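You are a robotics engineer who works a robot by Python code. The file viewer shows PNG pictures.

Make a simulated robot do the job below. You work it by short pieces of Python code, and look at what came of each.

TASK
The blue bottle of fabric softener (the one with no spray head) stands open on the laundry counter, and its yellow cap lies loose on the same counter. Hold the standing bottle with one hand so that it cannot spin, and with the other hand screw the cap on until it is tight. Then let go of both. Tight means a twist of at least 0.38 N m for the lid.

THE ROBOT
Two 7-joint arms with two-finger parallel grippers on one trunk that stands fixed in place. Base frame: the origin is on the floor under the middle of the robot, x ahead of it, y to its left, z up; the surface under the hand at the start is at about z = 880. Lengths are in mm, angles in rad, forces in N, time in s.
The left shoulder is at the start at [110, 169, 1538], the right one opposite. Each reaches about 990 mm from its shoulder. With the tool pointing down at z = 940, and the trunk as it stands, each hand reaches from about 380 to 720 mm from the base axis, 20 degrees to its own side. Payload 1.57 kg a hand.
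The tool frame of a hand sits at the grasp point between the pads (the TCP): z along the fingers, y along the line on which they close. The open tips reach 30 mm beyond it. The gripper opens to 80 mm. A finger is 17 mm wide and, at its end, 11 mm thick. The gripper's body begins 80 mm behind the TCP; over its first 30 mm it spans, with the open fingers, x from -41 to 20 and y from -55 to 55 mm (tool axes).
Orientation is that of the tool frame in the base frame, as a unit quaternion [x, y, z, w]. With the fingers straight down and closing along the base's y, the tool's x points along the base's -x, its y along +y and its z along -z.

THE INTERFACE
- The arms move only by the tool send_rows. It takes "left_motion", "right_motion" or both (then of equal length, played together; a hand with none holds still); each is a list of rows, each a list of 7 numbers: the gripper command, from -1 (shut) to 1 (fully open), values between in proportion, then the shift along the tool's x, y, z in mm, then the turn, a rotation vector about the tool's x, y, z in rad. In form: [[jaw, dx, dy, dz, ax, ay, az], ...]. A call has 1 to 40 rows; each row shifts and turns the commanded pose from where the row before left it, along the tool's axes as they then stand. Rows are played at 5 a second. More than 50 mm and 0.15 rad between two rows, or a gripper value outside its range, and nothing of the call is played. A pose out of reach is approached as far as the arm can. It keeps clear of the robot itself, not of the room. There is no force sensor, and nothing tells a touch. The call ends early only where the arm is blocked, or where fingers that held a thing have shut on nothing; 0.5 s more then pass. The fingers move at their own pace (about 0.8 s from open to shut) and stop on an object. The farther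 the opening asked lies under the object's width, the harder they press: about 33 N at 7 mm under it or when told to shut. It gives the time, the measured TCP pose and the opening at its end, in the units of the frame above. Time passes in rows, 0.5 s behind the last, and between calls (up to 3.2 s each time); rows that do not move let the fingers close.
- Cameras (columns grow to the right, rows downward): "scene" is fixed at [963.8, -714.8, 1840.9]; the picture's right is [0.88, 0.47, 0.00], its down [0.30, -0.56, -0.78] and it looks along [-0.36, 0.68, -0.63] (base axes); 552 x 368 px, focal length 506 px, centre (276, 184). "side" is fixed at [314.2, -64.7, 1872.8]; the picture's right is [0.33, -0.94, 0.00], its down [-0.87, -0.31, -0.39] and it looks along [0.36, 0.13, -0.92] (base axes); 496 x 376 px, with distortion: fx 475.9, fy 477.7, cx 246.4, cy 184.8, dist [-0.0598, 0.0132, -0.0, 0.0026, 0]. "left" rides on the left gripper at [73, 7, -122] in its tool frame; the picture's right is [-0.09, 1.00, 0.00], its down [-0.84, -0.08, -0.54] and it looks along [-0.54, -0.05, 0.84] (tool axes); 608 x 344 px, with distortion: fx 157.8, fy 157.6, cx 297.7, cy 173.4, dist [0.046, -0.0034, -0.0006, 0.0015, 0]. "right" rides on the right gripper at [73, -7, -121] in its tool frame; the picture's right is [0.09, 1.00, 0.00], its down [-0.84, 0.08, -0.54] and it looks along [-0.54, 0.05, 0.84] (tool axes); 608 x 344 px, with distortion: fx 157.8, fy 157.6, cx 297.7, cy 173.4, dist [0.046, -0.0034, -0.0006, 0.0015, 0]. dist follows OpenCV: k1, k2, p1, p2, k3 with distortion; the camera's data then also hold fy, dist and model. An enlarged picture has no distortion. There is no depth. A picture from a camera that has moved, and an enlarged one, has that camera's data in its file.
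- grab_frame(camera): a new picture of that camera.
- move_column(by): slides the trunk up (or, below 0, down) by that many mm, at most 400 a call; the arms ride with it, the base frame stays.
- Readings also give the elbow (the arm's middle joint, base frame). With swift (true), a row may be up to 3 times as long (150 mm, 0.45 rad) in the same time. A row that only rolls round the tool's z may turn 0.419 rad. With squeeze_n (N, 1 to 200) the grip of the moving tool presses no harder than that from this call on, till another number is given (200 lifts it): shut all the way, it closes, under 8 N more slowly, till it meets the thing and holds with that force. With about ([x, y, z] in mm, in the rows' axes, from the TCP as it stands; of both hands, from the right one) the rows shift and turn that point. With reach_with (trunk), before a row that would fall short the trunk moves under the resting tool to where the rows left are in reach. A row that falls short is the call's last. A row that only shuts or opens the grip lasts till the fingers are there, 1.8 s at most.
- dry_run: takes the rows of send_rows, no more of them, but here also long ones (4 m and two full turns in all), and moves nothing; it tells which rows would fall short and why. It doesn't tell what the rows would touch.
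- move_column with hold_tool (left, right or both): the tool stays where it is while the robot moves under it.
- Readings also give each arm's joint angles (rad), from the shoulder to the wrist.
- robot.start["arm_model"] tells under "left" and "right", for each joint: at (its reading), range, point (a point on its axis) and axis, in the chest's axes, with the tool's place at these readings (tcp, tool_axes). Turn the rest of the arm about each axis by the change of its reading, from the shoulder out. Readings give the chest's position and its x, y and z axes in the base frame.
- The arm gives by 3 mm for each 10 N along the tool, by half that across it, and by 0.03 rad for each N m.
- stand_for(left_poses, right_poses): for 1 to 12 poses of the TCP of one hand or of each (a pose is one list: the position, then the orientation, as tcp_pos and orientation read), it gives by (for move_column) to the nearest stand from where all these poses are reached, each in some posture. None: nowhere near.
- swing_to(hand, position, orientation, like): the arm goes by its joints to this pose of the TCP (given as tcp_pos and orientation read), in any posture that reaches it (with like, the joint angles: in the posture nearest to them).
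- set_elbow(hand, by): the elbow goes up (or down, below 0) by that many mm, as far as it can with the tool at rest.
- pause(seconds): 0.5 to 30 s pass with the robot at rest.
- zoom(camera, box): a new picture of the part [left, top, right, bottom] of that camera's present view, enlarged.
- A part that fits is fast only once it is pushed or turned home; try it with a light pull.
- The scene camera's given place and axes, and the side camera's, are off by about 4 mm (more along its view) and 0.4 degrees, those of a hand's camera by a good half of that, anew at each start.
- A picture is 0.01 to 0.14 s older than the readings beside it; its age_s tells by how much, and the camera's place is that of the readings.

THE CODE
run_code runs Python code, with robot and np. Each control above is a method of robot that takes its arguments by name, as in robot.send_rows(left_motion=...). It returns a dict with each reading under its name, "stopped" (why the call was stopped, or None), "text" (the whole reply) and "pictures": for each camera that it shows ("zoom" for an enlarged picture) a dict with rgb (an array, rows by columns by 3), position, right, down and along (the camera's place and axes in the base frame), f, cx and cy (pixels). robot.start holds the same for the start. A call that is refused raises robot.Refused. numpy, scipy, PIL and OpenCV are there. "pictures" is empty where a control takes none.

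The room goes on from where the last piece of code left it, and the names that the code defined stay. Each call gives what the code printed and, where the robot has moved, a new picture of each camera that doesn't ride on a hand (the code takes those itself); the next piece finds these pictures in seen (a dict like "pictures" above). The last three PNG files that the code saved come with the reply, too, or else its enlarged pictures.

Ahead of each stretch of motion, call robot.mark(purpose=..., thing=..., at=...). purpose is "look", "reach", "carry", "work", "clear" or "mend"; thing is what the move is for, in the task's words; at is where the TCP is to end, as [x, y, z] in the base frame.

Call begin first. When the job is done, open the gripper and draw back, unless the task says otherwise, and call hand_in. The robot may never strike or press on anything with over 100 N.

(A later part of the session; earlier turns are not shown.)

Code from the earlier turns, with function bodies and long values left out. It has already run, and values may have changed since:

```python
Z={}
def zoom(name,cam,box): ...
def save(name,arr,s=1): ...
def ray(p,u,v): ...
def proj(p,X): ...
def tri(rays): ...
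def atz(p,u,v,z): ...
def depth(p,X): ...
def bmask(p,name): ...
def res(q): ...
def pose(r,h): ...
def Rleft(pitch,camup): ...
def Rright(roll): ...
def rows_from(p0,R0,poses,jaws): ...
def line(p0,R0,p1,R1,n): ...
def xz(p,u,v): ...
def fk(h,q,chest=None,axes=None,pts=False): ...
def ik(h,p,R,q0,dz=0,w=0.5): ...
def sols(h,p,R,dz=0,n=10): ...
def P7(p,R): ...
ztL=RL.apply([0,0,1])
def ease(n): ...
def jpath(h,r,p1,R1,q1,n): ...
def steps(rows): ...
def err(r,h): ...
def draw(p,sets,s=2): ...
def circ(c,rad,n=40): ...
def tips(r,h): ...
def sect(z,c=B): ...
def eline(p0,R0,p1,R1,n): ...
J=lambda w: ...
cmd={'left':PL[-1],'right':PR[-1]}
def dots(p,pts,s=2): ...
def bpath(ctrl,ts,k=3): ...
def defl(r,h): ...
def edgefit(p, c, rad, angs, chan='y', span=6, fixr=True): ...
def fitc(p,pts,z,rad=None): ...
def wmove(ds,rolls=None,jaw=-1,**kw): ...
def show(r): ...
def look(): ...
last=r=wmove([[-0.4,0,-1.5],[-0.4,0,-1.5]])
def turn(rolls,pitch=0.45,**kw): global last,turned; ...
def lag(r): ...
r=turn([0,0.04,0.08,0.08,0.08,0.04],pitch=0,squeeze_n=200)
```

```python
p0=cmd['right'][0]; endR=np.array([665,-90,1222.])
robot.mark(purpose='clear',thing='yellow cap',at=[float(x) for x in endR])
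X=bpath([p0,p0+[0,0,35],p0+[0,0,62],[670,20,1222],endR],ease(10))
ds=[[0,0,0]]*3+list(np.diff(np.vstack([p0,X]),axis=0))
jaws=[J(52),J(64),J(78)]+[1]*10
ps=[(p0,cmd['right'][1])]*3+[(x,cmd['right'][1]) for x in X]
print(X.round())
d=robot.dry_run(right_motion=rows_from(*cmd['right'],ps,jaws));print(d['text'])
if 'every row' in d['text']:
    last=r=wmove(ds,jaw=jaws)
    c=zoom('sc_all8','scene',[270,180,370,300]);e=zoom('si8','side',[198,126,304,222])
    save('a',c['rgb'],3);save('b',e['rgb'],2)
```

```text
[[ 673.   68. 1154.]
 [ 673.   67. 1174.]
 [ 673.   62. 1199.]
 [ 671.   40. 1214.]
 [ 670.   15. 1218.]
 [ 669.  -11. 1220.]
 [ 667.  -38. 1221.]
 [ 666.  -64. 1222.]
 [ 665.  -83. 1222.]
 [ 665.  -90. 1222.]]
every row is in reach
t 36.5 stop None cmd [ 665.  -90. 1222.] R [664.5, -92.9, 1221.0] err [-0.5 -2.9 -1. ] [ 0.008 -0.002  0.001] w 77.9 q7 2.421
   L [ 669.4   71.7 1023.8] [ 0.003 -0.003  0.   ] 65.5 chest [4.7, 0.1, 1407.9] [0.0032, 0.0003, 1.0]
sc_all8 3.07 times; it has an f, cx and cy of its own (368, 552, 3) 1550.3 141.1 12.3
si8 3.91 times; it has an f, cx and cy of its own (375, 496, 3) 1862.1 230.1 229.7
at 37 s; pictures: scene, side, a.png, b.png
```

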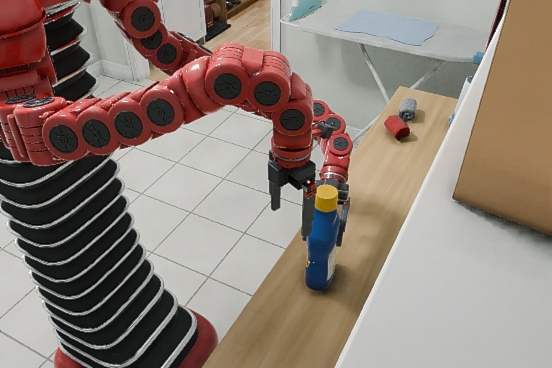

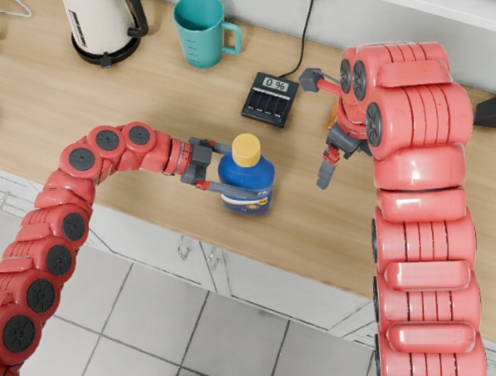

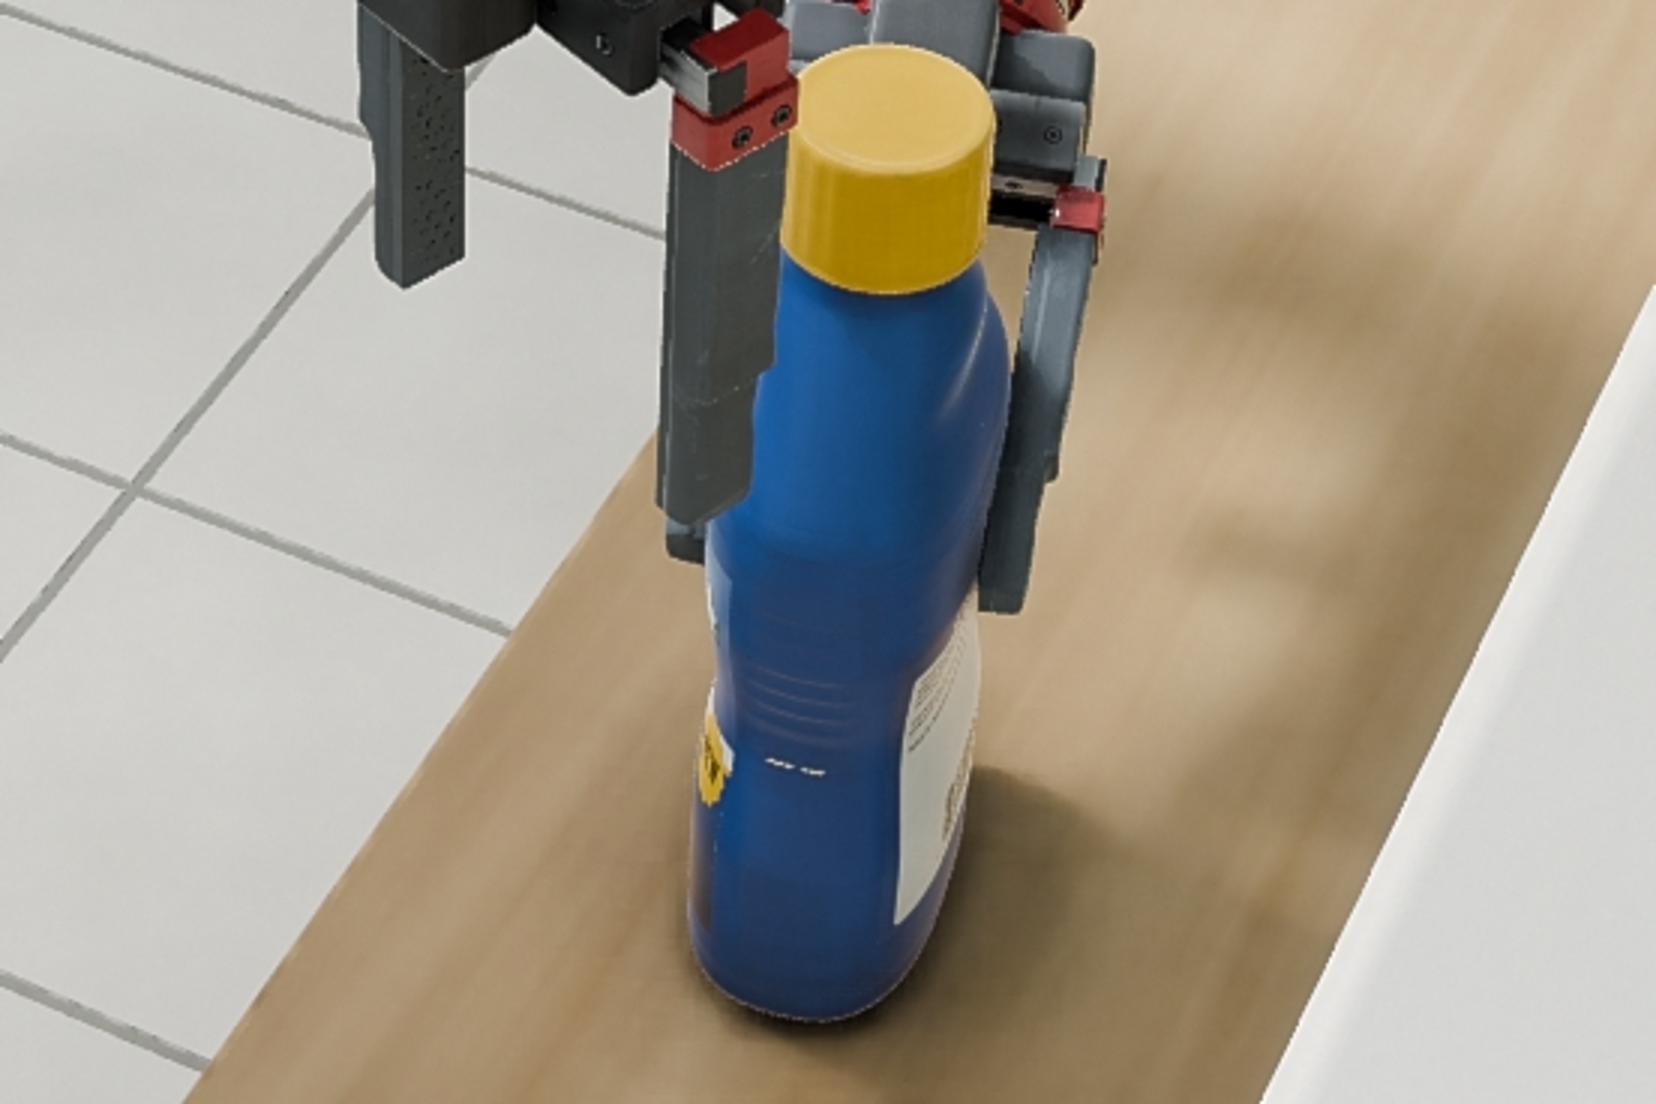

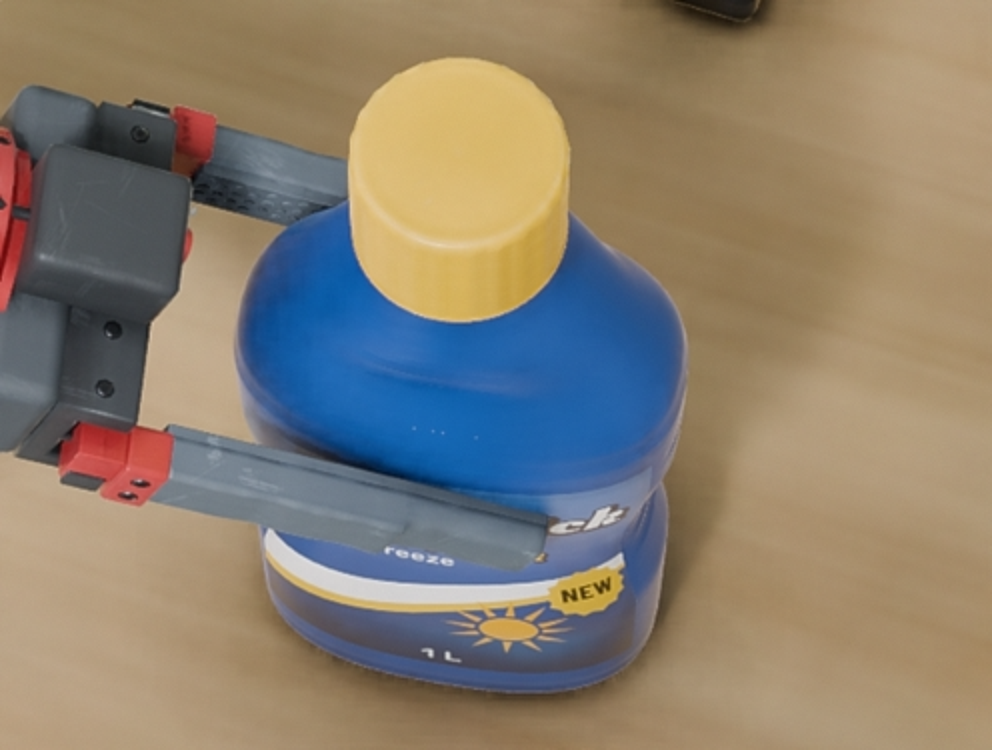

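```python
pl,Rl=pose(last,'left'); endL=pl-ztL*180
robot.mark(purpose='clear',thing='blue bottle of fabric softener',at=[float(x) for x in endL])
rows=[[J(64),0,0,0,0,0,0],[J(71),0,0,0,0,0,0],[1,0,0,0,0,0,0]]+[[1,0,0,-float(d),0,0,0] for d in np.diff(np.r_[0,ease(10)])*180]
d=robot.dry_run(left_motion=rows);print(d['text'])
if 'every row' in d['text']:
    last=r=robot.send_rows(left_motion=rows);print(r['stopped'],r['text'])
    c=zoom('sc_all9','scene',[270,180,370,300]);e=zoom('si9','side',[198,126,304,222])
    save('a',c['rgb'],2);save('b',e['rgb'],2)
```

```text
every row is in reach
None time_s: 40.4
left_tcp_pos: [626.8, 235.0, 1095.4]
left_orientation: [0.51, 0.659, -0.337, 0.437]
left_gripper_width: 79.5
left_joint angles: [1.342, 0.379, -0.452, 0.058, 0.817, -0.583, -1.703]
left_elbow: [377.9, 411.9, 1226.5]
right_tcp_pos: [664.5, -92.6, 1221.5]
right_orientation: [0.836, 0.549, 0.003, -0.003]
right_gripper_width: 77.9
right_joint angles: [0.611, 0.614, -0.469, 0.091, 0.26, -0.693, 2.421]
right_elbow: [487.6, -177.2, 1440.7]
left joints allow a turn about the tool's z of: [1.396, -5.411]
trunk travel left (down, up): [-806.0, 84.0]
chest position: [4.5, 1.4, 1407.6]
chest axes: [[1.0, 0.0, -0.0031], [0.0, 1.0, -0.0007], [0.0031, 0.0007, 1.0]]
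sc_all9 3.07 times; it has an f, cx and cy of its own (368, 552, 3) 1550.3 141.1 12.3
si9 3.91 times; it has an f, cx and cy of its own (375, 496, 3) 1862.1 230.1 229.7
at 40 s; pictures: scene, side, a.png, b.png
```

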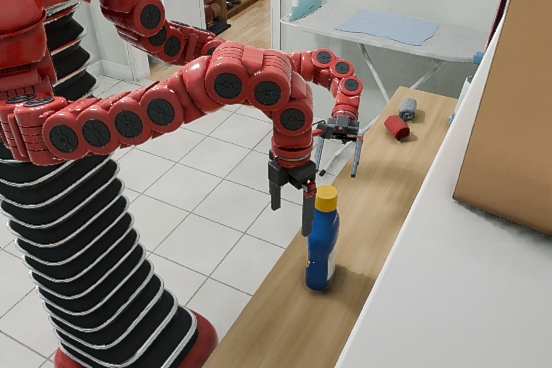

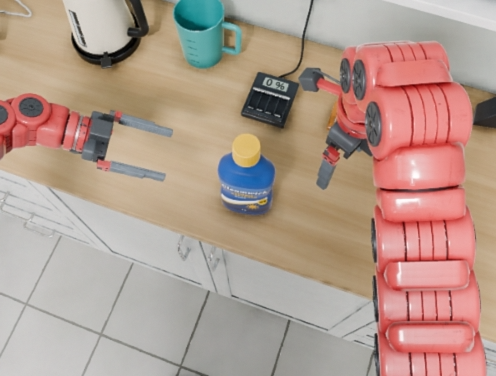

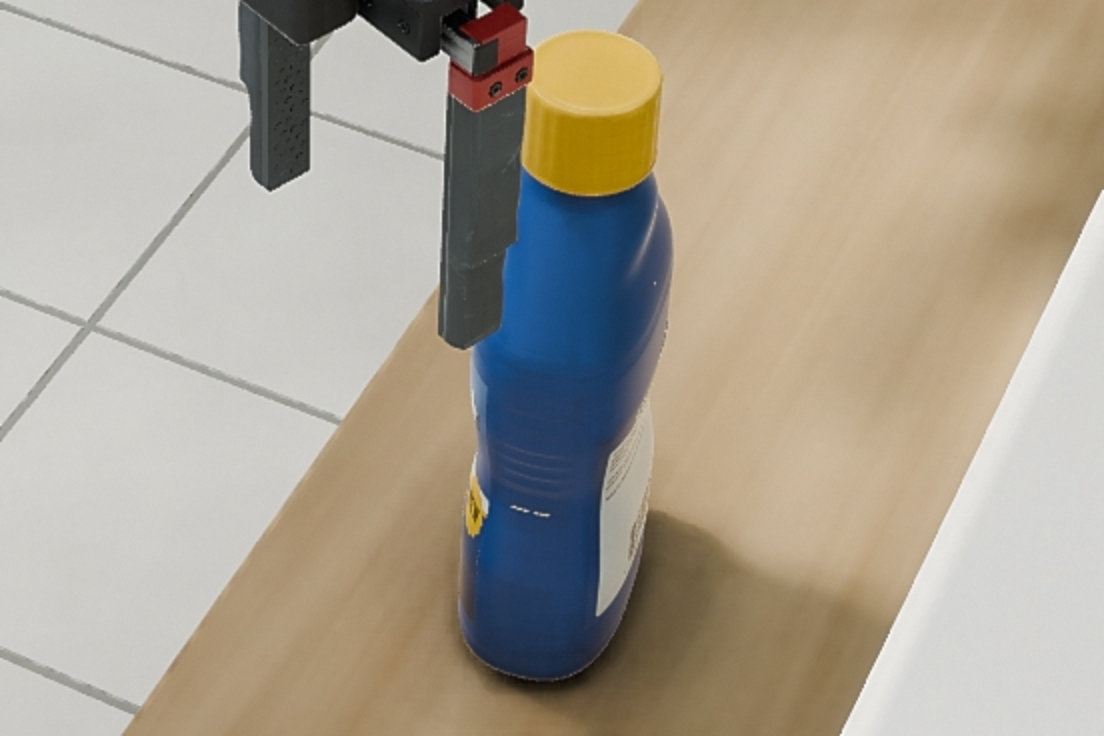

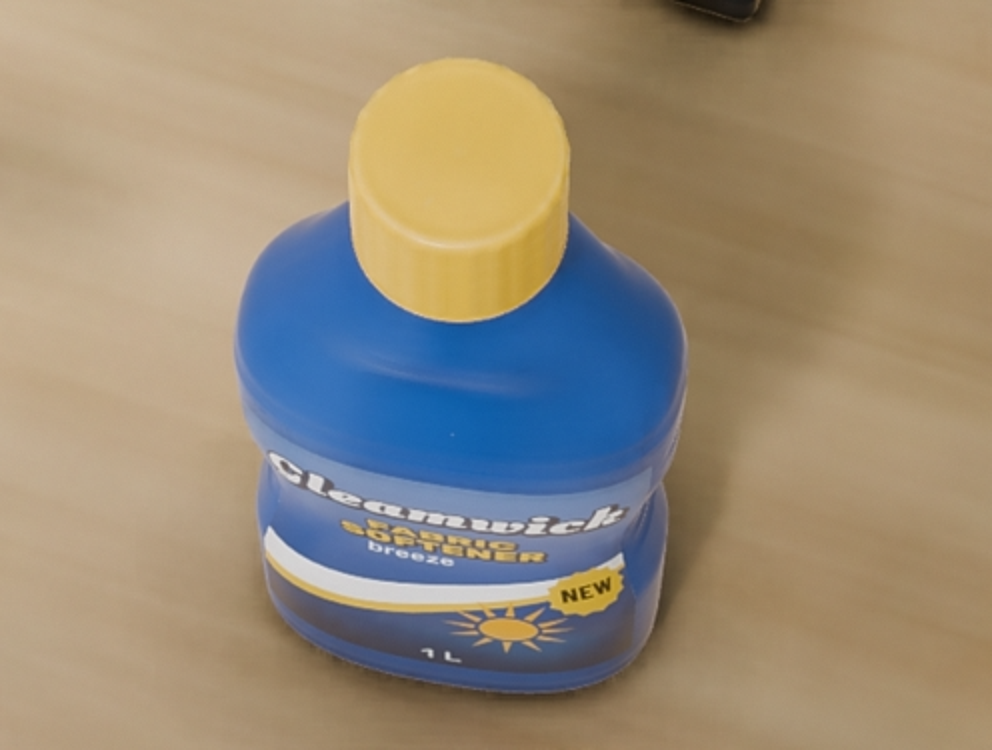

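Request:
hand_in()

```text
Handed in.
```

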